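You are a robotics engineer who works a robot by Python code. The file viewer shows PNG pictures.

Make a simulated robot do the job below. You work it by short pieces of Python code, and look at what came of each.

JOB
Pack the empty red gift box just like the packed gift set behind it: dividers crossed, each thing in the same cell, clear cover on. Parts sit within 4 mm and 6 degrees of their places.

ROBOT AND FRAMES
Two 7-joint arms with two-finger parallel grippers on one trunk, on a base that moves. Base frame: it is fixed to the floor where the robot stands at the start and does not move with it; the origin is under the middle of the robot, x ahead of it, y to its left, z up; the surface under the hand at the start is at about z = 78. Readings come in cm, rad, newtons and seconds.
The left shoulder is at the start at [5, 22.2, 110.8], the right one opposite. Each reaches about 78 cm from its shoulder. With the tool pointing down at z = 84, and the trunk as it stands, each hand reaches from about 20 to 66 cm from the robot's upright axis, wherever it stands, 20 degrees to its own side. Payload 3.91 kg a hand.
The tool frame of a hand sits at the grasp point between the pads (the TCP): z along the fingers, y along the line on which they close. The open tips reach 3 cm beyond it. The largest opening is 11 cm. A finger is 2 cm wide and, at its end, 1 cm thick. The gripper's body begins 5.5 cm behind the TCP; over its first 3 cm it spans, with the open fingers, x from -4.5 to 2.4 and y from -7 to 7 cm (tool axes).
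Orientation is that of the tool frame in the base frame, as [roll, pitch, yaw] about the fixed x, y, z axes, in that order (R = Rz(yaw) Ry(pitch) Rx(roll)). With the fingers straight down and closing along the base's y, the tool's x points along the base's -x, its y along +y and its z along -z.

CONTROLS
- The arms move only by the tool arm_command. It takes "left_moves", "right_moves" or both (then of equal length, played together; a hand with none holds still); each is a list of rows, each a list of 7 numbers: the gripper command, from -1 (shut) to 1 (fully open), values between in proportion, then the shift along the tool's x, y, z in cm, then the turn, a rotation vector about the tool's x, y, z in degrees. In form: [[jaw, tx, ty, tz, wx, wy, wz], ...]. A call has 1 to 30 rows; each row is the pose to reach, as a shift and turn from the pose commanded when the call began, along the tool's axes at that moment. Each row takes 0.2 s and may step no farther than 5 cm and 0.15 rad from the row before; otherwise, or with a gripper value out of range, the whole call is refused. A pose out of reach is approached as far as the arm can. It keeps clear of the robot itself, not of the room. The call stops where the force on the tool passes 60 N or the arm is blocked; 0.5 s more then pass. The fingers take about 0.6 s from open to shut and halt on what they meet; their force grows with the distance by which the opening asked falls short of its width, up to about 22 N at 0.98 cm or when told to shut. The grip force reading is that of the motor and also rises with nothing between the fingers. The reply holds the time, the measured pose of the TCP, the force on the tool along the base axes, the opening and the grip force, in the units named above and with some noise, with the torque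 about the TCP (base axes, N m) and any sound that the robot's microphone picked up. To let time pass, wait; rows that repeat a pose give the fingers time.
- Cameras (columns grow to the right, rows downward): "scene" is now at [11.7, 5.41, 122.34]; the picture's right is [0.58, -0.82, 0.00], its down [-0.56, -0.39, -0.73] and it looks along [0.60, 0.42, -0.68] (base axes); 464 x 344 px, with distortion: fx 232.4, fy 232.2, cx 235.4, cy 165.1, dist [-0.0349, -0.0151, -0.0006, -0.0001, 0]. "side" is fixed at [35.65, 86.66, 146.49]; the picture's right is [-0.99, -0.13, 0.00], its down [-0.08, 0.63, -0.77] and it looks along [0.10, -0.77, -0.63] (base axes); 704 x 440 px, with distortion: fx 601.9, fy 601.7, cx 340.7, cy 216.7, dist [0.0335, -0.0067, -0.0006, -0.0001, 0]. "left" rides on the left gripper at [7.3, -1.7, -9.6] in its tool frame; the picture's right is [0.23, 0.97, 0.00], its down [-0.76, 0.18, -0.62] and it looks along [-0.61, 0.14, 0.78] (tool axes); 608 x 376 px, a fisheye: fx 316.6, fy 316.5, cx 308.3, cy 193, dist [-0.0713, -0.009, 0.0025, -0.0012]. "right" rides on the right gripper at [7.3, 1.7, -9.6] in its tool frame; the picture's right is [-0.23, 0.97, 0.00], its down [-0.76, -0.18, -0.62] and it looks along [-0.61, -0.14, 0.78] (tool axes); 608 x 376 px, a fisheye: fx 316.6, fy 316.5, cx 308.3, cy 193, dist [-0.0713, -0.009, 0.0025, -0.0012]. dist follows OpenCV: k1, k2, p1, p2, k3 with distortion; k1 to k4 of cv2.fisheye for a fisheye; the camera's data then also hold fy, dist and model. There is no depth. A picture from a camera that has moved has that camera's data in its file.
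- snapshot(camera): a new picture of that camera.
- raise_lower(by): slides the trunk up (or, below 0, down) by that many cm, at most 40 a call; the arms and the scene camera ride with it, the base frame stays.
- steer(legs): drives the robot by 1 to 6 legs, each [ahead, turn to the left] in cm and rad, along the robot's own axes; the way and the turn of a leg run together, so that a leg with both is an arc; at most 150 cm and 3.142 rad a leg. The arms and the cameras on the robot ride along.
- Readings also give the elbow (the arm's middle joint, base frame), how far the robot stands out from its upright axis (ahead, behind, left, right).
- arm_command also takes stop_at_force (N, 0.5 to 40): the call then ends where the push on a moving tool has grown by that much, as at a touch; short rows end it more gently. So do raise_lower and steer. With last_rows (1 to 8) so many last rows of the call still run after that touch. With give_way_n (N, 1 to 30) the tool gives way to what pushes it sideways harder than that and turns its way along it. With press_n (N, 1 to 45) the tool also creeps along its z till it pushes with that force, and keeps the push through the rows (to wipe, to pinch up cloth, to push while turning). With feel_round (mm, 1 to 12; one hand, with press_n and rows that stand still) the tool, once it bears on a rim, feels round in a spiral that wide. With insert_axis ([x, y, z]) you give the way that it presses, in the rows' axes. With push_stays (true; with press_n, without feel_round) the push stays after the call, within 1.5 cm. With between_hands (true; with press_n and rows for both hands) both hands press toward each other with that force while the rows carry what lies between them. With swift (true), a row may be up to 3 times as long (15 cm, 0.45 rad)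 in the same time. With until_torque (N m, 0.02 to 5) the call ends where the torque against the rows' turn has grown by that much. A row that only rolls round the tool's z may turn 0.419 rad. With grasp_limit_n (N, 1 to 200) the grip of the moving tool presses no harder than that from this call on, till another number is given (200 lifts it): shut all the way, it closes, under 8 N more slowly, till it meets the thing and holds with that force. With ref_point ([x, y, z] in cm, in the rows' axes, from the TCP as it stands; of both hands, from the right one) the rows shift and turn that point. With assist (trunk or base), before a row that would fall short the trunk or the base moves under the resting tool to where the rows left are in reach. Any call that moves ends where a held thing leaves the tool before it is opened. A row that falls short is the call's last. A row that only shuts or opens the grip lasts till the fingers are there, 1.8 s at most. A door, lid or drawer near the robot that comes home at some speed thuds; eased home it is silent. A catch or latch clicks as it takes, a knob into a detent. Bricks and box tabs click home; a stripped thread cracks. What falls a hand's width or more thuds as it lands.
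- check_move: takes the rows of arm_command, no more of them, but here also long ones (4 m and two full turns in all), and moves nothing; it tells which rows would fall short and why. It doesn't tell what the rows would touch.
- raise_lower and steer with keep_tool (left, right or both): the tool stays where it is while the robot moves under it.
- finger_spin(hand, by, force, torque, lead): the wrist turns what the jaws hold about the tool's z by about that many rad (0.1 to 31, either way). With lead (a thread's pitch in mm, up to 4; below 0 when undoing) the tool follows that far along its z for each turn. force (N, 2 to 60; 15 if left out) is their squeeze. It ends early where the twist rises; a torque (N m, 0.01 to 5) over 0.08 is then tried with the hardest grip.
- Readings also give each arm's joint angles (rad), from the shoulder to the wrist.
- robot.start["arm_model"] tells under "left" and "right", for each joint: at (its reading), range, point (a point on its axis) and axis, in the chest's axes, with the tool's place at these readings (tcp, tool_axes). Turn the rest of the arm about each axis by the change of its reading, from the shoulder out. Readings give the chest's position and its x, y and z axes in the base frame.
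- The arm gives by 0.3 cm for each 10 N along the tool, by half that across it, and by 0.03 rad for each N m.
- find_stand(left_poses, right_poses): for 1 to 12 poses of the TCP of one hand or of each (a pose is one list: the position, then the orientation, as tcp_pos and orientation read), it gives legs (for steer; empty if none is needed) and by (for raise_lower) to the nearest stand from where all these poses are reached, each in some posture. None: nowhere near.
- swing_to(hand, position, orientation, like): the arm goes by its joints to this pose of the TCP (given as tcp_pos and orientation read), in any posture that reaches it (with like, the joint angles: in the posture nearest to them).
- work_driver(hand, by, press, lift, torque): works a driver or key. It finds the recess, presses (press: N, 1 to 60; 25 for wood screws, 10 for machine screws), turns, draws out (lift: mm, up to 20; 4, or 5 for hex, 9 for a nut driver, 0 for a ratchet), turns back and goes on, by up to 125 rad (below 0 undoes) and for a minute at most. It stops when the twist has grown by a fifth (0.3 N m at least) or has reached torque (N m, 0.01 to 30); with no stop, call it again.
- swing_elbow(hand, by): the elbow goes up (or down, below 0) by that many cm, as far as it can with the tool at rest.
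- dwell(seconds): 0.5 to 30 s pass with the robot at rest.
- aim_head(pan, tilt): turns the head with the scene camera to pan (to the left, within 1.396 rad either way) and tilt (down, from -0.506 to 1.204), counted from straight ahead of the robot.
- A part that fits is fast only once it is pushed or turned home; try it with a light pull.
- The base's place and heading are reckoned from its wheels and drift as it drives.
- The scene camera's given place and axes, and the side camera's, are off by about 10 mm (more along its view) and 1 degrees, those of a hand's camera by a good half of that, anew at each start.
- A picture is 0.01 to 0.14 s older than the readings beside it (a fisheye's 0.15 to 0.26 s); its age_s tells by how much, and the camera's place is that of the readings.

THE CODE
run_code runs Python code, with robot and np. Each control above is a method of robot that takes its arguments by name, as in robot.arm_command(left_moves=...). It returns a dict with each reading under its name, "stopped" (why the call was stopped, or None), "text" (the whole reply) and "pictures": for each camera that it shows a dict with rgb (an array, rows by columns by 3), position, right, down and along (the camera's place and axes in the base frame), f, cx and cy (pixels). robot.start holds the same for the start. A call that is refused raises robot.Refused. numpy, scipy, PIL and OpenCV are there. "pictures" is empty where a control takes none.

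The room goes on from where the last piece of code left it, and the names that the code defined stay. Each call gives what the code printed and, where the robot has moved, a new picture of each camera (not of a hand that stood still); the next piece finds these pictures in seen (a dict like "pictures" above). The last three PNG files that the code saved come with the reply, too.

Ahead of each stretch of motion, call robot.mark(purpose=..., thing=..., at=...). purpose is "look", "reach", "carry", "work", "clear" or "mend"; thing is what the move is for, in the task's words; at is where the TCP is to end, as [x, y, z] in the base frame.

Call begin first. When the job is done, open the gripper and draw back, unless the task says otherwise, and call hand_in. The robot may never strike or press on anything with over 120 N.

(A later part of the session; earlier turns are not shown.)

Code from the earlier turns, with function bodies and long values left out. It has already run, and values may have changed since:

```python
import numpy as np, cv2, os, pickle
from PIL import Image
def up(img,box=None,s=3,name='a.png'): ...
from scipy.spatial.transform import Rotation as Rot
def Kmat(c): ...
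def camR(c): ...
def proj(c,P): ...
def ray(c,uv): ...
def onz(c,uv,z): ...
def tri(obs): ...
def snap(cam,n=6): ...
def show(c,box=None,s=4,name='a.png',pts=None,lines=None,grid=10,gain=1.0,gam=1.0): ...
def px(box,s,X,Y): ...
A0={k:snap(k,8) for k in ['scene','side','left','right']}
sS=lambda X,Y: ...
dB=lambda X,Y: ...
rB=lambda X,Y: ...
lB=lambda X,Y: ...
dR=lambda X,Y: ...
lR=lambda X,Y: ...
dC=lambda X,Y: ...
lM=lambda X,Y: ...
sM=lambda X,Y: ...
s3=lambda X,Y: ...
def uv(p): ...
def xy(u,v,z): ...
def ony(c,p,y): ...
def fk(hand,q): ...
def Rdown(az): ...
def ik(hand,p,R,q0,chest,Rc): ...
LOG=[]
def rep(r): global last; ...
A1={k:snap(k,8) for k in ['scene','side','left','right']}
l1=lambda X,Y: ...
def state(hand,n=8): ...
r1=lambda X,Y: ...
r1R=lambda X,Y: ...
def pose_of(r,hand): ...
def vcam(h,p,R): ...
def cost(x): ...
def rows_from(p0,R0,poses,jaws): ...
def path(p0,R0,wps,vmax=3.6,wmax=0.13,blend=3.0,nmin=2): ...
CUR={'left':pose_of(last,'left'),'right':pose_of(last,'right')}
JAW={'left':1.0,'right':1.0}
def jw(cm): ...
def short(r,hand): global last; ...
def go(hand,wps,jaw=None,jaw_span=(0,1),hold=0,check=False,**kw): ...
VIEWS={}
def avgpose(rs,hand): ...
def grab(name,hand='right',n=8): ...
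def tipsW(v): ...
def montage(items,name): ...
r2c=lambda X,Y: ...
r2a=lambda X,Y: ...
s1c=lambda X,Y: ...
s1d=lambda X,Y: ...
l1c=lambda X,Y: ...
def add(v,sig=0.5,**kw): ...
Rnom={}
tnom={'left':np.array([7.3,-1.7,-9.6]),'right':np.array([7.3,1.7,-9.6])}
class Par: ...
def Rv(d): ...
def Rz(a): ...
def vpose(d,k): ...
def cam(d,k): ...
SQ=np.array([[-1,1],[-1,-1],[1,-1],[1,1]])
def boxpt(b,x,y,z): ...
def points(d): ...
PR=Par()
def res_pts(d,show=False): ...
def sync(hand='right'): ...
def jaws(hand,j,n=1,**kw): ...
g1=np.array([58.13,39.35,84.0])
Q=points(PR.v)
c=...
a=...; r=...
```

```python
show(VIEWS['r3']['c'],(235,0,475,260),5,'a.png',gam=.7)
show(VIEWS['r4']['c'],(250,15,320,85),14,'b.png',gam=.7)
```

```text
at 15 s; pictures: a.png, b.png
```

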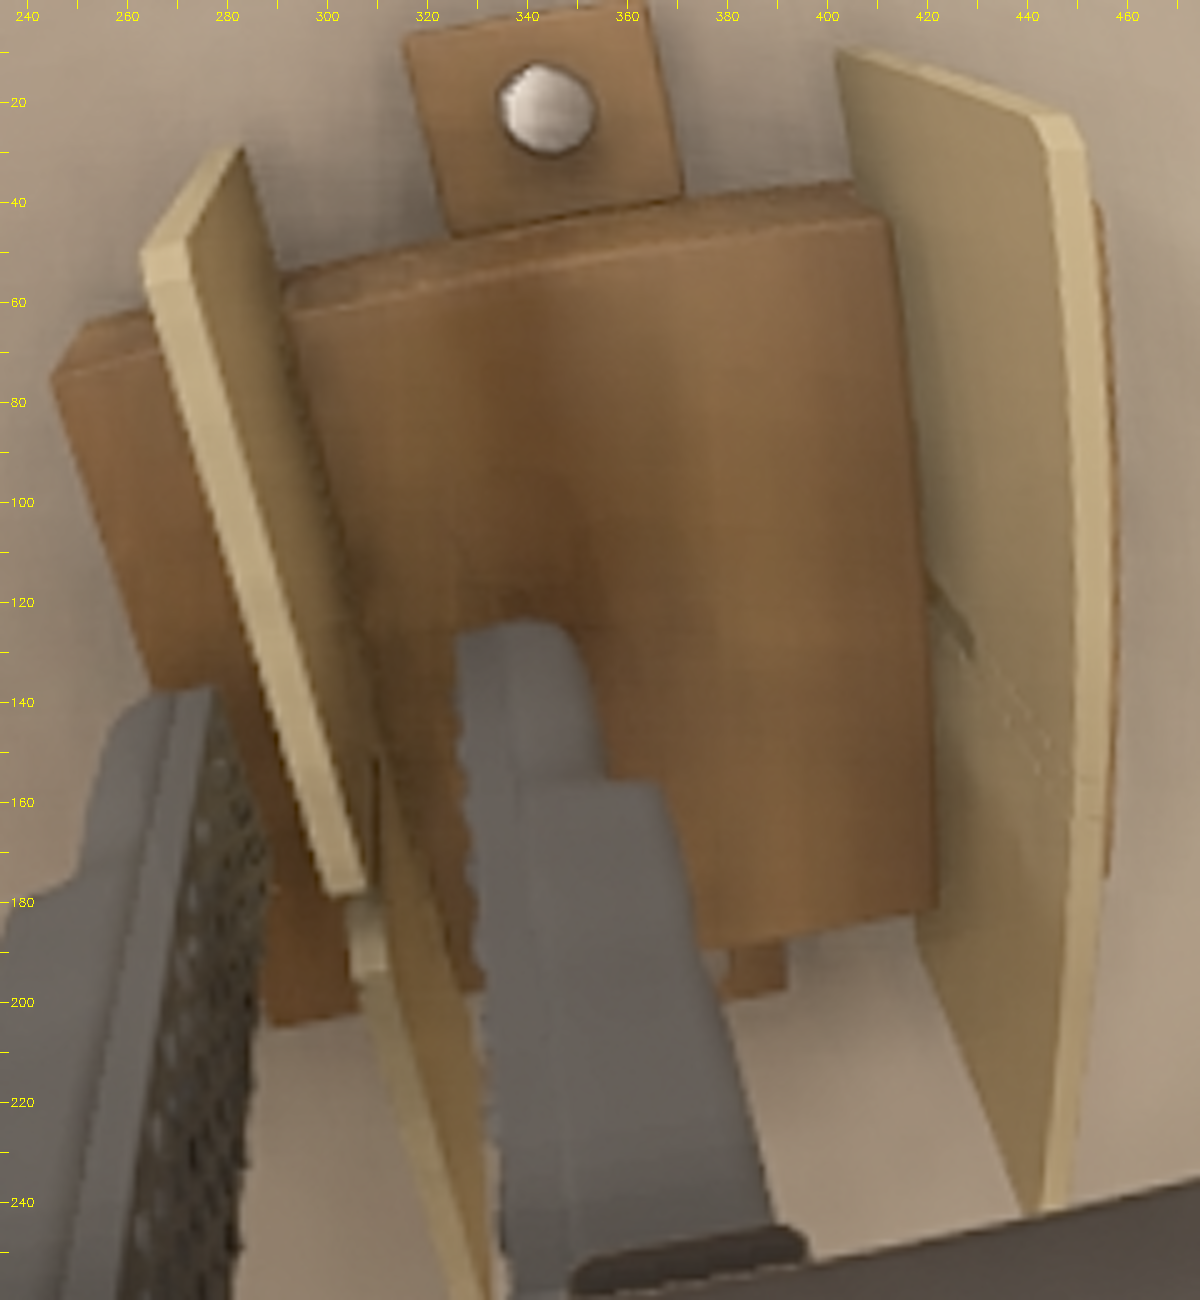

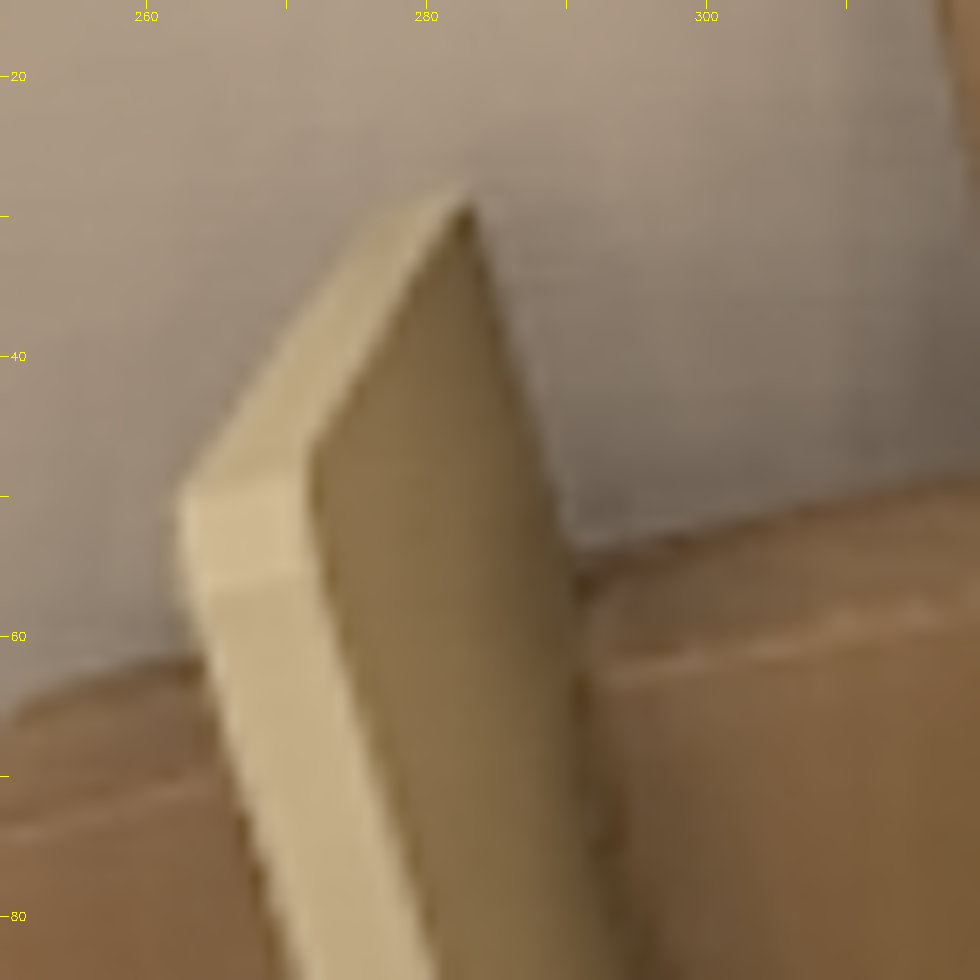

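```python
r3c=lambda X,Y:px((235,0,475,260),5,X,Y)
add('r3',k1=r3c(50,378),k0=r3c(270,1030),screw=r3c(547,108),sig=0.7)
sync(); p0=CUR['right'][0]
b=PR.v['box']; Rb=Rdown(b[2]+90)
hv=np.array([b[0],b[1],90.0])-Rb@np.array([-0.14,0,0])
robot.mark(purpose='carry',thing='divider with the slot up',at=[float(hv[0]),float(hv[1]),84.2])
r=go('right',[(p0+[0,0,7.5],Rdown(114.5)),(hv+[0,1,1.5],Rb),(hv,Rb)],blend=4,vmax=3.2)
c=grab('r5'); grab('d5','side'); grab('s5','scene')
def boxlines(d,key='box'):
    b=d[key]; w,h,pw,ph=d['bdim']; z0=d['z0'][0]; L=[]
    for i in range(4):
        a,bb=SQ[i],SQ[(i+1)%4]
        L.append((boxpt(b,*(a*w/2),z0+h),boxpt(b,*(bb*w/2),z0+h)))
    return L
montage([dict(c=cam(PR.v,'r5'),box=(150,0,470,270),s=4,gam=.7,lines=boxlines(PR.v))],'a.png')
montage([dict(c=cam(PR.v,'d5'),box=(205,170,345,310),s=6,gam=.7,lines=boxlines(PR.v)),dict(c=VIEWS['s5']['c'],box=(225,130,330,245),s=7,gam=.7)],'b.png')
```

```text
t 18.1 stopped: None | tcp [56.86 17.69 89.8 ] az 152.75 zax [  -0.47   -0.05 -100.  ] F [-0.4, 0.4, 0.0] T [-0.03, 0.03, 0.01] open 0.31 grip 22.1
   q [1.822, 0.929, -1.93, 2.086, -1.511, 1.363, -0.96] elbow uv [ 50.16 -32.48] 114.77 chest [14.13, 14.03, 110.61]
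    ["right joints allow a turn about the tool's z of: [3.84, -1.92]"]
r5 cam in tool [ 7.15  1.76 -9.64]
at 18 s; pictures: scene, right, side, a.png, b.png
```

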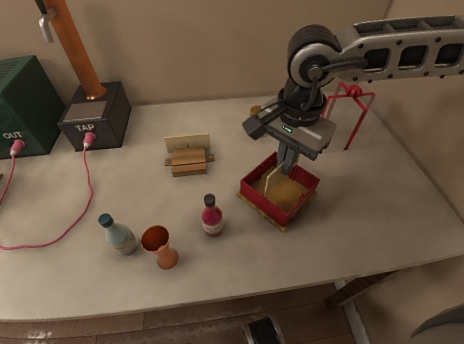

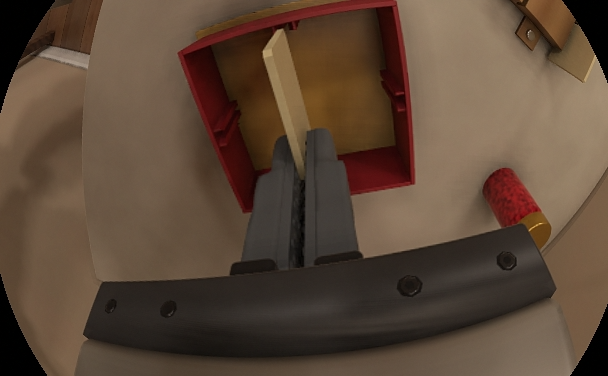

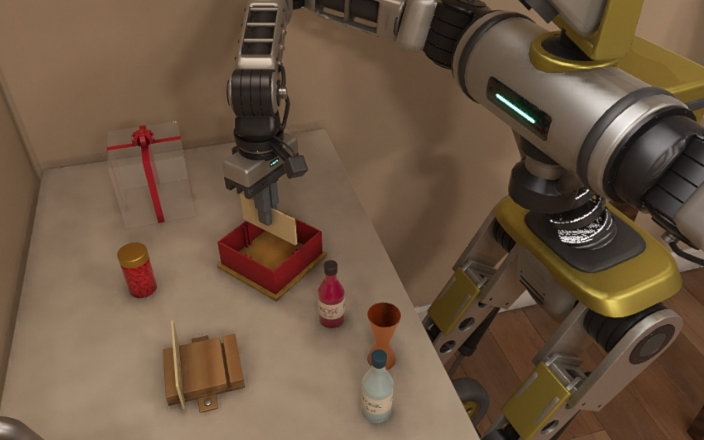

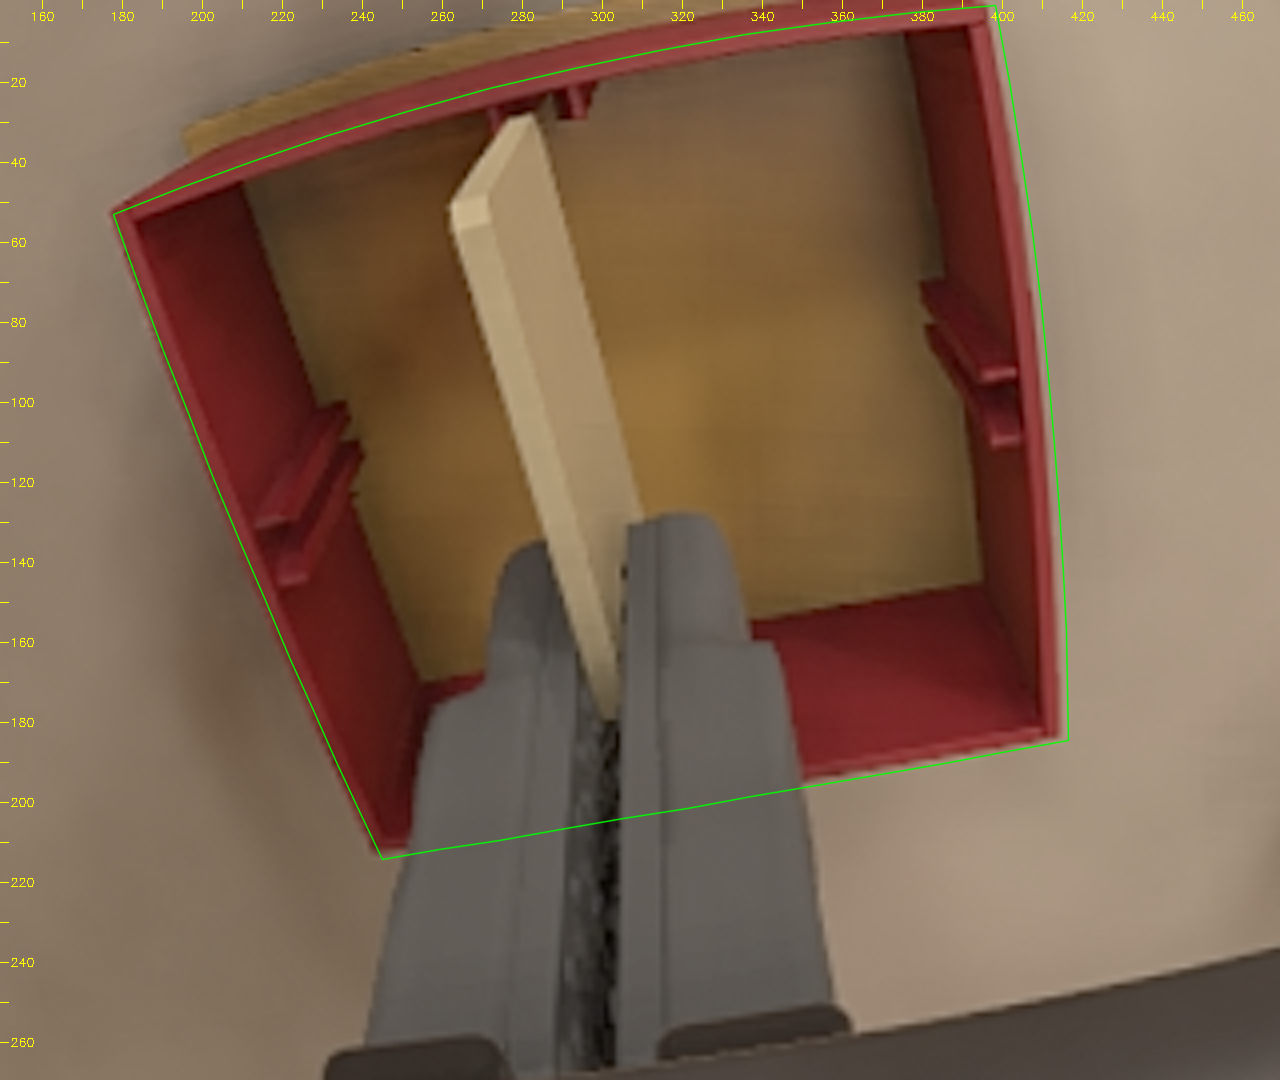

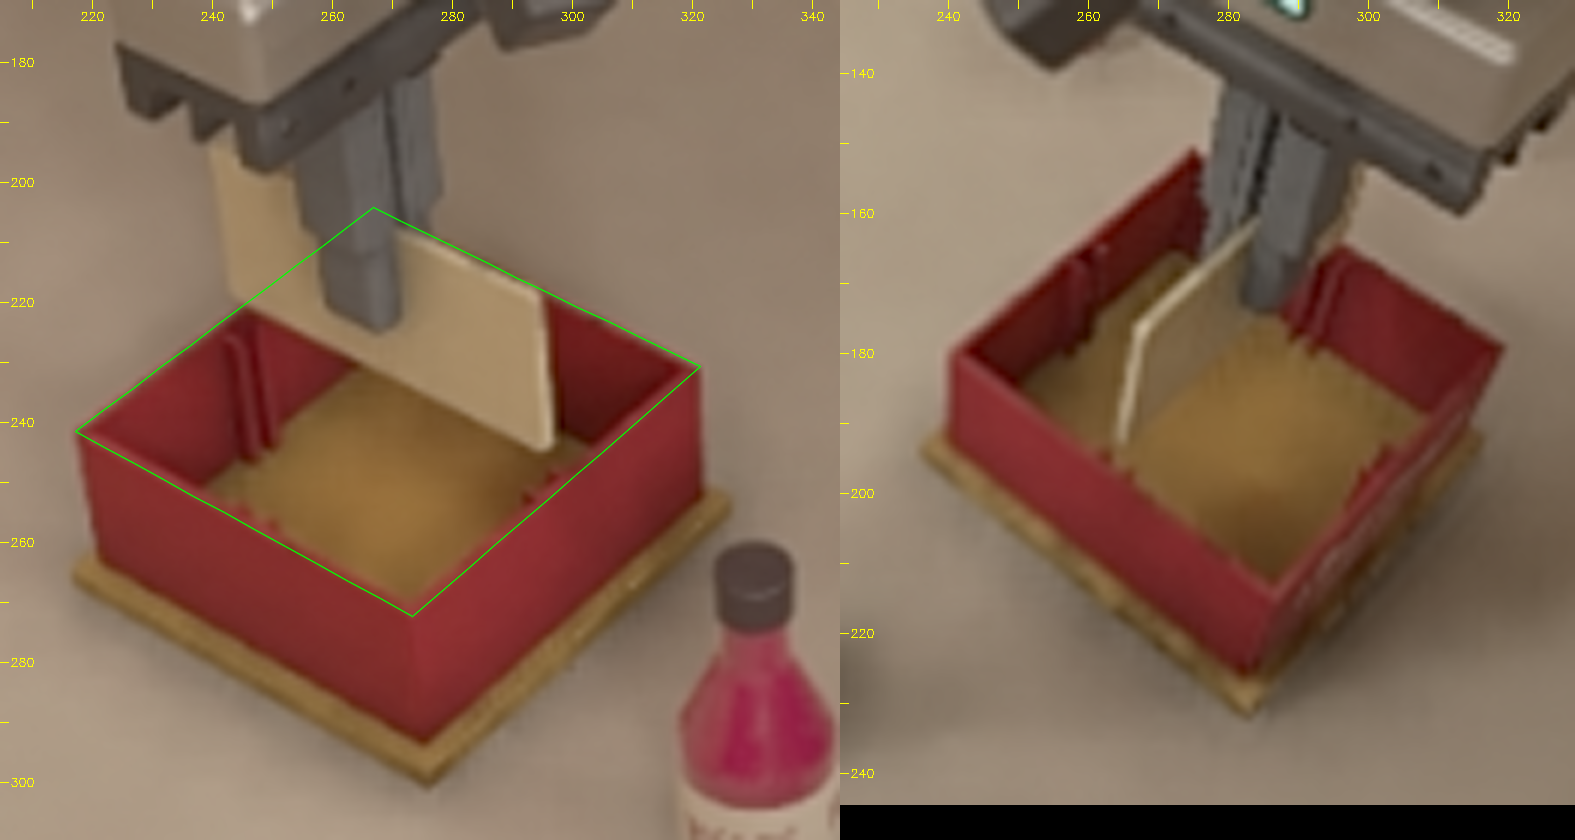

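```python
from scipy.ndimage import map_coordinates, gaussian_filter1d
def extract(c,A,B,t0=0.08,t1=0.92,rng=2.5,thr=4.0,nmax=25):
    q=proj(c,[A+(B-A)*t0,A+(B-A)*t1]); n=int(np.clip(np.linalg.norm(q[1]-q[0])/2,3,nmax))
    ts=np.linspace(t0,t1,n); P=proj(c,A+(B-A)*ts[:,None]); P2=proj(c,A+(B-A)*(ts[:,None]+1e-3))
    T=P2-P; T/=np.linalg.norm(T,axis=1)[:,None]; N=np.c_[-T[:,1],T[:,0]]
    s=np.arange(-rng-1.5,rng+1.51,.125); out=[]; img=c['fl']; H,W=img.shape[:2]
    for p,t,nn in zip(P,T,N):
        if not(2<p[0]<W-3 and 2<p[1]<H-3): continue
        prof=0
        for a in(-1,0,1):
            xy_=p+a*t+s[:,None]*nn
            prof=prof+np.stack([map_coordinates(img[...,k],[xy_[:,1],xy_[:,0]],order=1,mode='nearest') for k in range(3)],1)/3
        g=np.linalg.norm(gaussian_filter1d(prof,4.5,axis=0,order=1,mode='nearest'),axis=1)*8
        m=np.abs(s)<=rng; i=np.argmax(np.where(m,g,0))
        if g[i]<thr or not(m[i-1] and m[i+1]): continue
        dd=0.5*(g[i-1]-g[i+1])/(g[i-1]-2*g[i]+g[i+1])
        out.append(p+(s[i]+dd*.125)*nn)
    return np.array(out)
def bseg(a,b,key='box'):
    # a,b: (sx,sy,kind); kinds: o rim outer, i rim inner, f floor, w wall foot outside, pb/pt plinth
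    def P(d,s):
        w,h,pw,ph=d['bdim']; t,hf=d['bdim2']; z0=d['z0'][0]
        r,z={'o':(w/2,h),'i':(w/2-t,h),'f':(w/2-t,hf),'w':(w/2,ph),'pb':(pw/2,0),'pt':(pw/2,ph)}[s[2]]
        return boxpt(d[key],s[0]*r,s[1]*r,z0+z)
    return lambda d:(P(d,a),P(d,b))
def side_(i,kind,key='box'): return bseg((*SQ[i],kind),(*SQ[(i+1)%4],kind),key)  # 0 front(lettered) 1 right 2 back 3 left
def vert_(i,key='box'): return bseg((*SQ[i],'w'),(*SQ[i],'o'),key)
def dseg(view,key,a,b):
    def P(d,s):
        p,R=vpose(d,view); e=d[key]; L,H,t=d['dv']
        return p+R@(e[:3]+Rv(e[3:])@np.array([s[0]*L/2,s[1]*t/2,s[2]*H]))  # s2: 0 top, 1 bottom
    return lambda d:(P(d,a),P(d,b))
EDG=[]
def E(view,fn,t0=.08,t1=.92,sig=None,rng=2.5,name=''): EDG.append(dict(v=view,fn=fn,t0=t0,t1=t1,sig=sig or 0.8,rng=rng,name=name))
def reextract(edges,d,rng=None):
    for e in edges:
        c=cam(d,e['v']); e['uv']=extract(c,*e['fn'](d),e['t0'],e['t1'],rng or e['rng'])
        if len(e['uv']):
            r=ray(c,e['uv']); e['rc']=r@camR(c)
def res_edges(d,edges,showr=False):
    C={}; out=[]
    for e in edges:
        if len(e['uv'])<2: continue
        if e['v'] not in C: c=cam(d,e['v']); C[e['v']]=(c['position'],np.array([c['right'],c['down'],c['along']]).T,c['f'])
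        o,Rc,f=C[e['v']]; A,B=e['fn'](d); n=np.cross(A-o,B-o); n/=np.linalg.norm(n)
        r=f*(e['rc']@(Rc.T@n)); out.append(r/e['sig']*min(1,np.sqrt(12/len(r))))
        if showr: print(e['v'],e['name'],len(r),'mean %.2f sd %.2f'%(r.mean(),r.std()))
    return np.concatenate(out)
def drawE(view,box,s,edges,d,name=None,gam=.7):
    c=cam(d,view); show(c,box,s,'_t.png',gam=gam,lines=[(lambda A,B:(A+(B-A)*e['t0'],A+(B-A)*e['t1']))(*e['fn'](d)) for e in edges if e['v']==view])
    im=np.array(Image.open('_t.png')); os.remove('_t.png')
    for e in edges:
        if e['v']==view:
            for u,v in e['uv']: cv2.circle(im,(int(round((u-box[0]+.5)*s-.5)),int(round((v-box[1]+.5)*s-.5))),1,(255,255,0),-1)
    if name: Image.fromarray(im).save(name)
    return im
PR.add('bdim2',[.25,.6],[.1,.3]); PR.add('dv',[11,5.0,.3],[.2,.4,.02])
for k in('r1','r2','r3','r5','r0','l0','l1'): PR.add('e_'+k,np.zeros(6),[.08]*3+[.1]*3)
PR.add('h1',[-.14,0,.5,0,0,0],[.3,.05,.3,.3,1,.3])
r5a=lambda X,Y:px((150,0,470,270),4,X,Y)
add('r5',bt0=r5a(108,208),bt1=r5a(376,855),bt2=r5a(1060,738),sig=.8)
PR.solve(res_pts,verbose=False)
for i,(a,b) in {0:(.05,.95),2:(.05,.95),1:(.66,.95)}.items(): E('r5',side_(i,'o'),a,b,name='o%d'%i,sig=.4,rng=2)
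E('r5',side_(3,'i'),.14,.4,name='i3',sig=.4,rng=2); E('r5',side_(3,'i'),.6,.85,name='i3',sig=.4,rng=2)
for i,a,b in[(0,.1,.4),(0,.65,.95),(2,.05,.35),(2,.62,.9),(1,.66,.95)]: E('r5',side_(i,'f'),a,b,name='f%d'%i,sig=.5,rng=3)
E('r5',side_(0,'i'),.05,.95,name='i0',rng=1.5); E('r5',side_(2,'i'),.05,.95,name='i2',rng=1.5)
E('r5',side_(3,'pb'),.55,.95,name='pb3')
# divider in hand
E('r5',dseg('r5','h1',(1,1,1),(-1,1,1)),.04,.5,name='dbot',sig=.4,rng=3)
E('r5',dseg('r5','h1',(1,-1,0),(-1,-1,0)),.04,.3,name='dtop-',sig=.4,rng=3)
E('r5',dseg('r5','h1',(1,-1,0),(1,-1,1)),.1,.6,name='dend-',sig=.4,rng=3)
E('d5',dseg('r5','h1',(1,1,1),(-1,1,1)),.05,.9,name='dbot',sig=.4)
E('d5',dseg('r5','h1',(1,-1,0),(1,-1,1)),.1,.9,name='dend',sig=.4)
E('d5',dseg('r5','h1',(-1,1,0),(-1,1,1)),.2,.9,name='dend far',sig=.5)
E('d5',dseg('r5','h1',(1,-1,0),(-1,-1,0)),.05,.3,name='dtop',sig=.4)
for i in(0,1): E('d1',side_(i,'o'),name='o%d'%i,sig=.4,rng=1.5)
for i in(1,3): E('d1',vert_(i+1 if i==1 else 0),.15,.85,name='v',sig=.4,rng=1.5)
for i in(2,3): E('d1',side_(i,'w'),name='w%d'%i,sig=.4,rng=1.5); E('d1',side_(i,'pb'),name='pb%d'%i,sig=.6,rng=1.5); E('d1',side_(i,'i'),.35,.65,name='i%d'%i,sig=.6,rng=1.5)
for i in(0,1): E('r1',side_(i,'o'),name='o%d'%i,sig=.4,rng=1.5)
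E('r1',side_(3,'w'),name='w3',sig=.4,rng=1.5); E('r1',side_(3,'i'),.05,.4,name='i3',sig=.4,rng=1.5); E('r1',side_(2,'o'),name='o2',sig=.4,rng=1.5)
for i in(1,2): E('s1',side_(i,'o'),name='o%d'%i,sig=.4,rng=1.5)
E('s1',side_(3,'w'),name='w3',sig=.4,rng=1.5); E('s1',side_(0,'w'),name='w0',sig=.4,rng=1.5)
import time; t=time.time()
for it in range(2):
    reextract(EDG,PR.v); PR.solve(lambda d:np.r_[res_pts(d)*.7,res_edges(d,EDG)],verbose=(it==1) and ['he_r','e_r','z0','box','bdim','dv','h1','d2','ddim'])
_=res_edges(PR.v,EDG,True); print(time.time()-t)
drawE('r5',(160,0,440,230),5,EDG,PR.v,'a.png'); drawE('d5',(205,170,345,310),7,EDG,PR.v,'b.png');
```

```text
rms 0.48 1080
  he_right [-0.09  0.09  0.11  0.09  0.02 -0.19] +- [0.08 0.04 0.13 0.1  0.11 0.16]
  e_r0 [ 0.   -0.01  0.   -0.01 -0.01 -0.01] +- [0.08 0.08 0.08 0.1  0.1  0.1 ]
  e_r1 [-0.04 -0.08 -0.06  0.07 -0.04 -0.03] +- [0.07 0.08 0.08 0.1  0.09 0.09]
  e_r2 [ 0.02  0.01 -0.01 -0.   -0.    0.  ] +- [0.06 0.06 0.07 0.1  0.1  0.09]
  z0 [77.96] +- [0.14]
  box [56.89 17.78 62.47] +- [0.07 0.09 0.17]
  bdim [11.79  5.49 12.88  0.76] +- [0.04 0.06 0.06 0.05]
  ddim [11.05  5.47] +- [0.07 0.1 ]
  d2 [ 63.69  41.85 114.47] +- [0.08 0.08 0.36]
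  bdim2 [0.27 0.71] +- [0.01 0.06]
  dv [11.    5.13  0.3 ] +- [0.07 0.07 0.02]
  e_r3 [-0.01 -0.01 -0.03  0.    0.    0.01] +- [0.06 0.06 0.07 0.1  0.1  0.1 ]
  e_r5 [ 0.05  0.07  0.09  0.06  0.07 -0.03] +- [0.07 0.08 0.07 0.09 0.1  0.09]
  h1 [-0.04 -0.    0.29 -0.05  0.25  0.05] +- [0.07 0.03 0.13 0.21 0.39 0.19]
r5 o0 25 mean 0.01 sd 0.11
r5 o2 25 mean -0.08 sd 0.21
r5 o1 25 mean 0.04 sd 0.17
r5 i3 25 mean 0.26 sd 0.10
r5 i3 25 mean -0.14 sd 0.11
r5 f0 22 mean -0.05 sd 0.10
r5 f0 19 mean -0.05 sd 0.11
r5 f2 20 mean -0.11 sd 0.20
r5 f2 21 mean -0.00 sd 0.16
r5 f1 20 mean 0.11 sd 0.18
r5 i0 25 mean -0.12 sd 0.11
r5 i2 25 mean 0.02 sd 0.19
r5 pb3 25 mean -0.15 sd 0.71
r5 dbot 25 mean -0.01 sd 0.12
r5 dtop- 25 mean 0.00 sd 0.09
r5 dend- 7 mean 0.06 sd 0.07
d5 dbot 24 mean 0.00 sd 0.05
d5 dend 10 mean -0.17 sd 0.13
d5 dend far 8 mean -0.00 sd 0.07
d5 dtop 7 mean 0.00 sd 0.09
d1 o0 25 mean -0.02 sd 0.14
d1 o1 25 mean -0.09 sd 0.10
d1 v 7 mean 0.05 sd 0.08
d1 v 7 mean -0.07 sd 0.07
d1 w2 25 mean 0.02 sd 0.06
d1 pb2 25 mean 0.18 sd 0.05
d1 i2 8 mean -0.08 sd 0.74
d1 w3 22 mean -0.06 sd 0.05
d1 pb3 21 mean -0.17 sd 0.63
d1 i3 9 mean -0.17 sd 0.21
r1 o0 25 mean 0.24 sd 0.61
r1 o1 25 mean -0.16 sd 0.09
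r1 w3 25 mean -0.04 sd 0.11
r1 i3 13 mean -0.11 sd 0.13
r1 o2 25 mean 0.41 sd 0.31
s1 o1 22 mean 0.22 sd 0.18
s1 o2 19 mean -0.30 sd 0.12
s1 w3 20 mean 0.22 sd 0.29
s1 w0 17 mean -0.34 sd 0.34
69.78867435455322
at 18 s; pictures: a.png, b.png
```

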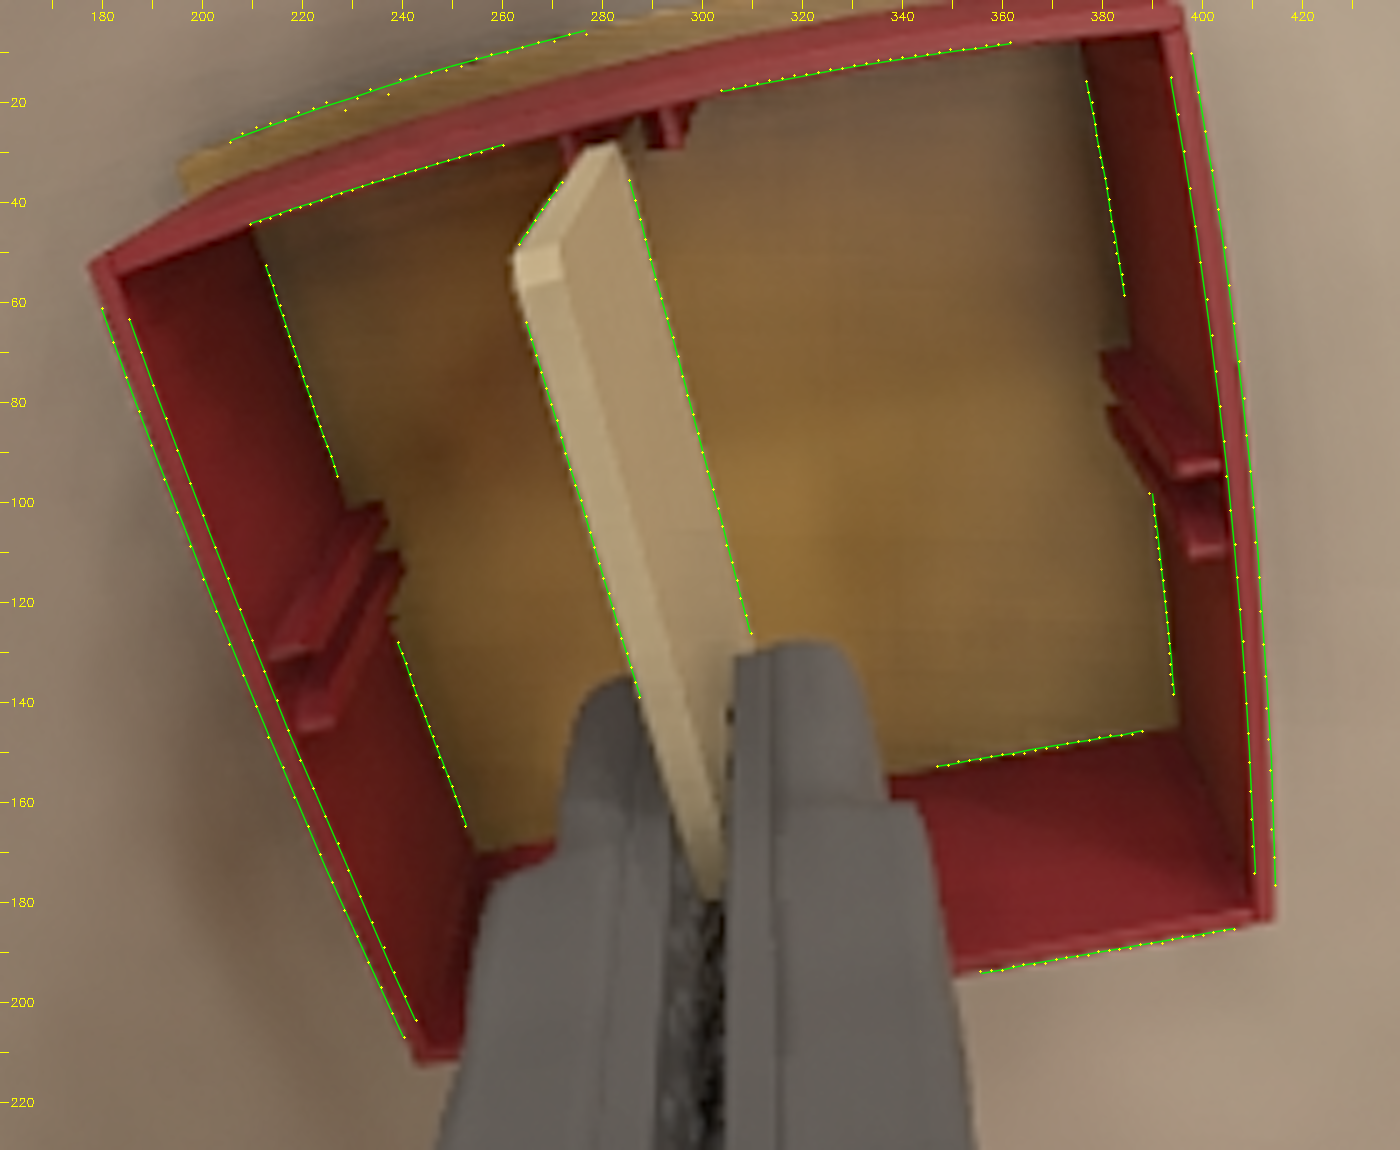

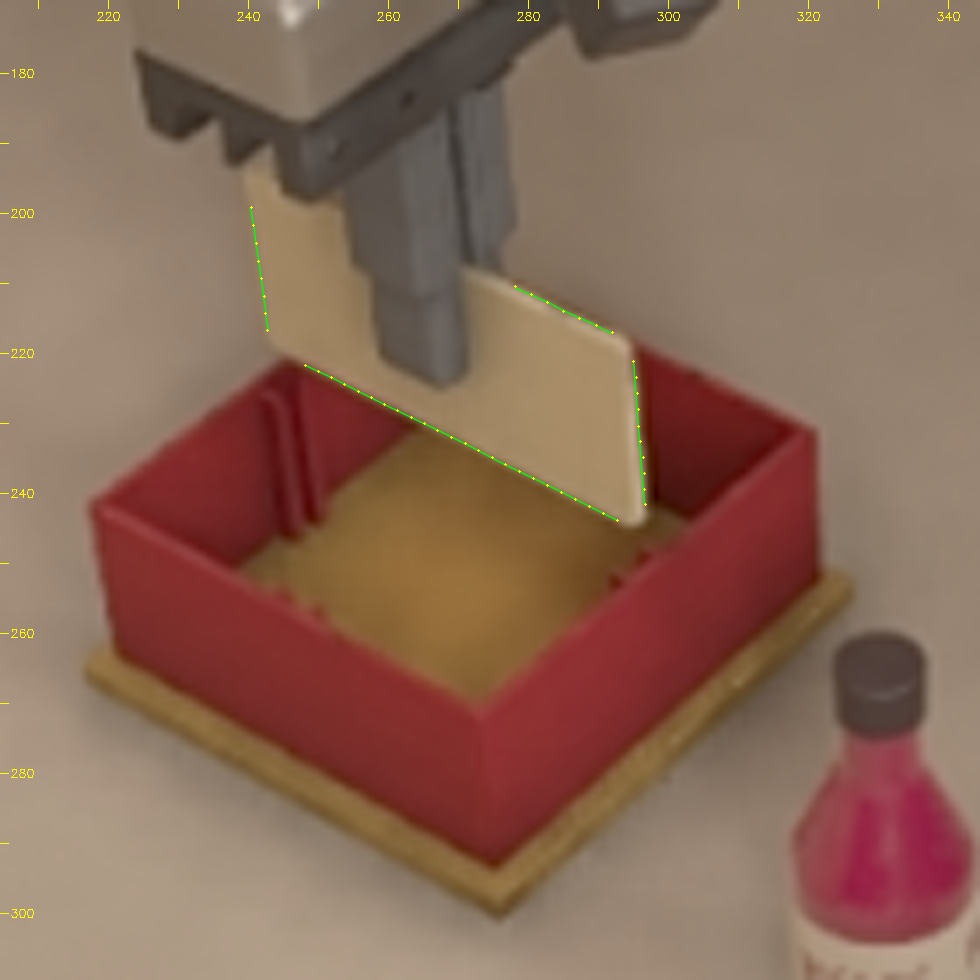

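```python
def inbox(d,P,key='box'):
    b=d[key]; return (np.atleast_2d(P)-[b[0],b[1],d['z0'][0]])@Rz(b[2])
d=PR.v
for a,b_ in[((1,0,1),(-1,0,1)),((1,0,0),(-1,0,0))]: print(inbox(d,np.array(dseg('r5','h1',a,b_)(d))))
def place_pose(d,view,key,az,zbot,boxkey='box'):
    """TCP pose that sets the held divider centred on the box, its bottom at zbot"""
    e=d[key]; H=d['dv'][1]; b=d[boxkey]
    R=Rdown(az)@Rv(e[3:]).T
    ctr=np.array([b[0],b[1],zbot+H])
    return ctr-R@e[:3],R
pT,RT=place_pose(d,'r5','h1',d['box'][2]+90,d['z0'][0]+d['bdim2'][1])
p5,R5=vpose(d,'r5'); print(pT,p5,np.degrees(Rot.from_matrix(RT@R5.T).as_rotvec()))
```

```text
[[-0.03  5.49  6.57]
 [ 0.01 -5.52  6.46]]
[[-0.02  5.44 11.69]
 [ 0.02 -5.57 11.58]]
[56.85 17.8  84.08] [56.91 17.76 89.89] [-0.19 -0.54 -0.2 ]
at 18 s; pictures: none, as the robot has not moved
```

```python
CUR['right']=(p5,R5)
robot.mark(purpose='work',thing='divider with the slot up',at=[float(v) for v in pT])
r=go('right',[(np.r_[pT[:2],p5[2]-0.6],RT),(pT-[0,0,.12],RT)],vmax=0.8,blend=.3,stop_at_force=5)
c=grab('r6'); grab('d6','side')
montage([dict(c=cam(PR.v,'r6'),box=(100,0,500,280),s=3,gam=.7,lines=boxlines(PR.v))],'a.png')
montage([dict(c=cam(PR.v,'d6'),box=(205,170,345,310),s=6,gam=.7,lines=boxlines(PR.v))],'b.png')
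```

```text
t 21.3 stopped: stopped in row 10 (right hand): the force on the tool changed by as much as was asked; the commanded pose now lies on the row's line, as far along as the tool got | tcp [56.85 17.84 84.3 ] az 152.69 zax [   0.2    -0.04 -100.  ] F [-0.7, -0.6, 1.3] T [-0.01, 0.02, 0.02] open 0.31 grip 22.4
   q [1.716, 0.897, -2.009, 2.063, -1.648, 1.243, -0.925] elbow uv [ 51.05 -32.12] 112.43 chest [14.13, 14.03, 110.57]
    ["right joints allow a turn about the tool's z of: [3.84, -2.094]", "stopped in row 10 (right hand): the force on the tool changed by as much as was asked; the commanded pose now lies on the row's line, as far along as the tool got"]
r6 cam in tool [ 7.27  1.64 -9.47]
at 21 s; pictures: scene, right, side, a.png, b.png
```

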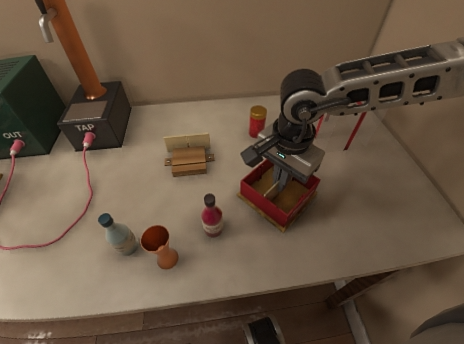

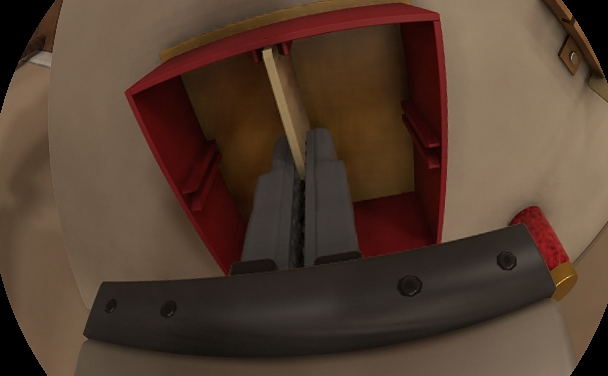

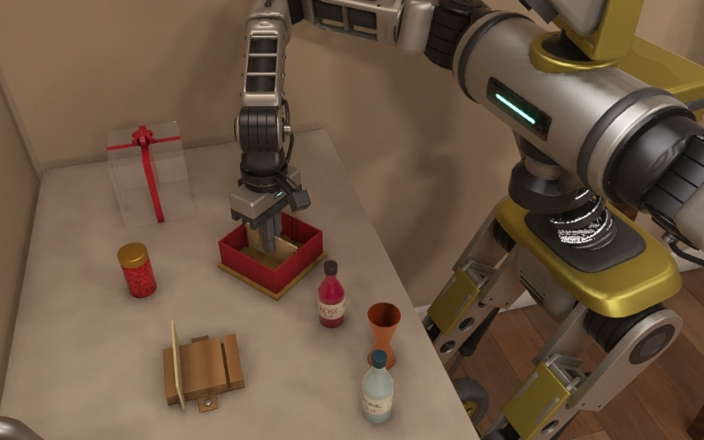

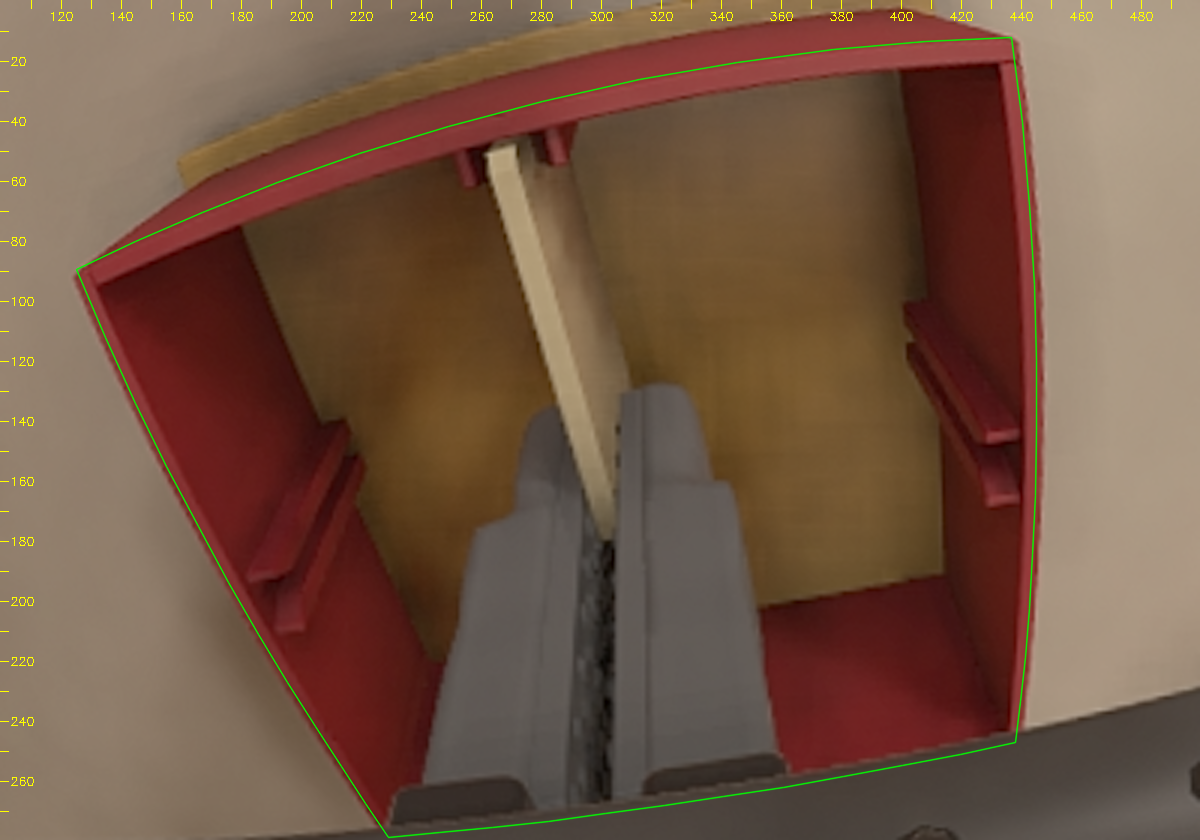

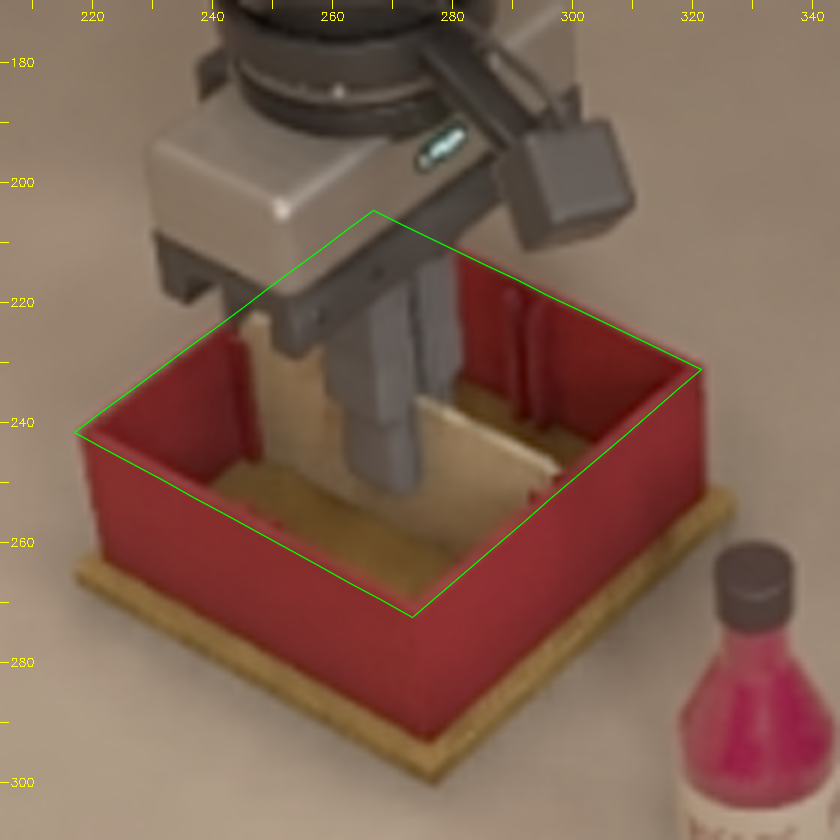

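```python
def Rv(d): return cv2.Rodrigues(np.radians(np.array(d,float)))[0]
def Rz(a):
    a=np.radians(a); c_,s_=np.cos(a),np.sin(a); return np.array([[c_,-s_,0],[s_,c_,0],[0,0,1.]])
def campose(c,h):
    R=camR(c)@Rnom[h].T; return c['position']-R@tnom[h],R
for k,v in VIEWS.items():
    if v['hand'] in('left','right'):
        v.setdefault('pose_read',v['pose']); v['pose']=campose(v['c'],v['hand'])
def grab(name,hand='right',n=8):
    c=snap(hand,n); VIEWS[name]=dict(c=c,hand=hand)
    if hand in('left','right'):
        VIEWS[name].update(pose_read=pose_of(last,hand),pose=campose(c,hand),open=last[hand+'_opening'])
        PR.add('e_'+name,np.zeros(6),[.04]*3+[.06]*3)
        p,R=VIEWS[name]['pose']; print(name,'pose by camera',p,'az %.2f'%np.degrees(np.arctan2(R[1,0],R[0,0])),R[:,2]*100)
    return c
for k in('r1','r2','r3','r5','r6','r0','l0','l1'): PR.add('e_'+k,np.zeros(6),[.06]*3+[.08]*3)
PR.add('box2',PR.v['box']+[-.1,-.02,0])
for i,a,b in[(0,.05,.85),(2,.05,.95)]: E('r6',side_(i,'o','box2'),a if i==0 else .2,b,name='o%d'%i,sig=.4,rng=3)
E('r6',side_(3,'i','box2'),.16,.38,name='i3',sig=.4,rng=3); E('r6',side_(3,'i','box2'),.6,.8,name='i3',sig=.4,rng=3)
for i,a,b in[(0,.15,.4),(0,.65,.95),(2,.05,.35),(2,.62,.85),(1,.66,.95)]: E('r6',side_(i,'f','box2'),a,b,name='f%d'%i,sig=.5,rng=3)
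E('d6',side_(0,'o','box2'),.05,.5,name='o0',sig=.4,rng=1.5); E('d6',side_(1,'o','box2'),.65,.95,name='o1',sig=.4,rng=1.5)
for i in(2,0): E('d6',vert_(i,'box2'),.15,.85,name='v',sig=.4,rng=1.5)
for i in(2,3): E('d6',side_(i,'w','box2'),name='w%d'%i,sig=.4,rng=1.5)
E('d6',dseg('r6','h1',(1,-1,0),(-1,-1,0)),.08,.3,name='dtop',sig=.4,rng=1.5)
E('r6',dseg('r6','h1',(1,-1,0),(-1,-1,0)),.04,.3,name='dtop-',sig=.4,rng=3)
t=time.time()
reextract([e for e in EDG if e['v'] in('r6','d6')],PR.v)
PR.solve(lambda d:np.r_[res_pts(d)*.7,res_edges(d,EDG)],verbose=['he_r','e_r','z0','box','bdim','dv','h1','d2','ddim','c_d'])
print(time.time()-t); d=PR.v
_=res_edges(d,[e for e in EDG if e['v'] in('r6','d6')],True)
for a,b_ in[((1,0,1),(-1,0,1)),((1,0,0),(-1,0,0))]: print(inbox(d,np.array(dseg('r6','h1',a,b_)(d)),'box2'))
```

```text
rms 0.47 1389
  he_right [-0.11  0.09  0.11  0.08  0.08 -0.12] +- [0.06 0.03 0.12 0.07 0.08 0.13]
  c_d1 [-0.78  1.29  0.27 -0.13  0.03  1.  ] +- [0.26 0.23 0.31 0.17 0.14 0.16]
  e_r0 [ 0.03 -0.01  0.02 -0.   -0.04 -0.01] +- [0.06 0.06 0.06 0.08 0.08 0.08]
  e_r1 [-0.04 -0.08 -0.03  0.01 -0.01 -0.03] +- [0.05 0.07 0.06 0.07 0.07 0.07]
  e_r2 [ 0.02 -0.03  0.   -0.02 -0.    0.02] +- [0.05 0.05 0.05 0.08 0.08 0.08]
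  z0 [78.] +- [0.13]
  box [56.99 17.85 62.52] +- [0.06 0.06 0.15]
  bdim [11.76  5.48 12.84  0.77] +- [0.03 0.05 0.05 0.05]
  ddim [11.02  5.43] +- [0.06 0.09]
  d2 [ 63.78  41.84 114.41] +- [0.07 0.07 0.35]
  bdim2 [0.28 0.74] +- [0.01 0.06]
  dv [10.97  5.15  0.3 ] +- [0.06 0.06 0.02]
  e_r3 [-0.03  0.04 -0.02  0.01  0.   -0.  ] +- [0.05 0.05 0.06 0.08 0.08 0.08]
  e_r5 [ 0.01  0.16  0.05  0.03 -0.02 -0.04] +- [0.04 0.05 0.04 0.07 0.07 0.07]
  h1 [-0.02  0.01  0.22 -0.01  0.29  0.13] +- [0.06 0.02 0.12 0.2  0.38 0.18]
  e_r6 [ 0.01 -0.03 -0.03  0.03  0.08  0.01] +- [0.04 0.05 0.04 0.07 0.08 0.08]
  box2 [56.91 17.76 62.63] +- [0.06 0.06 0.16]
41.932727575302124
r6 o0 25 mean -0.01 sd 0.11
r6 o2 25 mean -0.01 sd 0.18
r6 i3 22 mean 0.04 sd 0.12
r6 f0 23 mean 0.01 sd 0.09
r6 f0 22 mean 0.01 sd 0.26
r6 f2 23 mean -0.09 sd 0.51
r6 f2 20 mean -0.00 sd 0.26
r6 f1 25 mean 0.13 sd 0.18
d6 o0 14 mean -0.04 sd 0.11
d6 o1 9 mean -0.02 sd 0.07
d6 v 7 mean 0.03 sd 0.08
d6 v 7 mean 0.04 sd 0.05
d6 w2 25 mean 0.06 sd 0.06
d6 w3 25 mean -0.07 sd 0.05
d6 dtop 6 mean 0.16 sd 0.06
r6 dtop- 25 mean 0.07 sd 0.07
[[ 0.01  5.52  0.8 ]
 [ 0.03 -5.45  0.75]]
[[-0.    5.5   5.95]
 [ 0.02 -5.47  5.9 ]]
at 21 s; pictures: none, as the robot has not moved
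```

```python
def best(view):
    v=VIEWS[view]; (p,R),(q,Q_)=v['pose'],v['pose_read']
    return (p+q)/2,Rot.from_matrix([R,Q_]).mean().as_matrix()
CUR['right']=best('r6'); p0,R0=CUR['right']
robot.mark(purpose='clear',thing='divider with the slot up',at=[float(p0[0]),float(p0[1]),90.0])
r=jaws('right',jw(2.0),2)
d2=PR.v['d2']; R2=Rdown(d2[2]); g2=np.array([d2[0],d2[1],83.75])+R2@[1.7,0,0]
robot.mark(purpose='reach',thing='divider with the slot down',at=[float(v) for v in g2])
r=go('right',[(p0+[0,0,6.5],R0),(g2+[0,0,7],R2),(g2+[0,0,3.9],R2)],jaw=jw(2.6),jaw_span=(.3,.8),blend=3)
c=grab('r7'); grab('d7','side'); grab('s7','scene')
Q=points(PR.v)
montage([dict(c=cam(PR.v,'r7'),box=(150,0,450,270),s=4,gam=.7,lines=[(Q['d2L'],Q['d2R'])])],'a.png')
montage([dict(c=cam(PR.v,'d7'),box=(205,190,345,310),s=6,gam=.7,lines=boxlines(PR.v,'box2')),dict(c=VIEWS['s7']['c'],box=(225,140,330,245),s=7,gam=.7)],'b.png')
```

```text
t 22.1 stopped: None | tcp [56.84 17.84 84.3 ] az 152.69 zax [   0.2    -0.04 -100.  ] F [-0.1, 0.6, 0.0] T [0.02, -0.01, 0.0] open 1.98 grip 0.0
   q [1.716, 0.897, -2.011, 2.063, -1.648, 1.243, -0.925] elbow uv [ 51.05 -32.12] 112.43 chest [14.13, 14.03, 110.57]
    ["right joints allow a turn about the tool's z of: [3.84, -2.094]"]
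t 24.9 stopped: None | tcp [63.04 43.38 87.53] az 114.08 zax [   0.31   -0.3  -100.  ] F [0.1, -0.3, -0.6] T [-0.03, 0.02, 0.0] open 2.58 grip 0.0
   q [1.602, -0.003, -1.845, 0.766, -1.354, 1.405, -0.66] elbow uv [56.23 -6.29] 110.83 chest [14.21, 13.9, 110.6]
    ["right joints allow a turn about the tool's z of: [3.665, -2.269]"]
r7 pose by camera [63.17 43.35 87.51] az 114.18 [   0.49   -0.21 -100.  ]
at 25 s; pictures: scene, right, side, a.png, b.png
```

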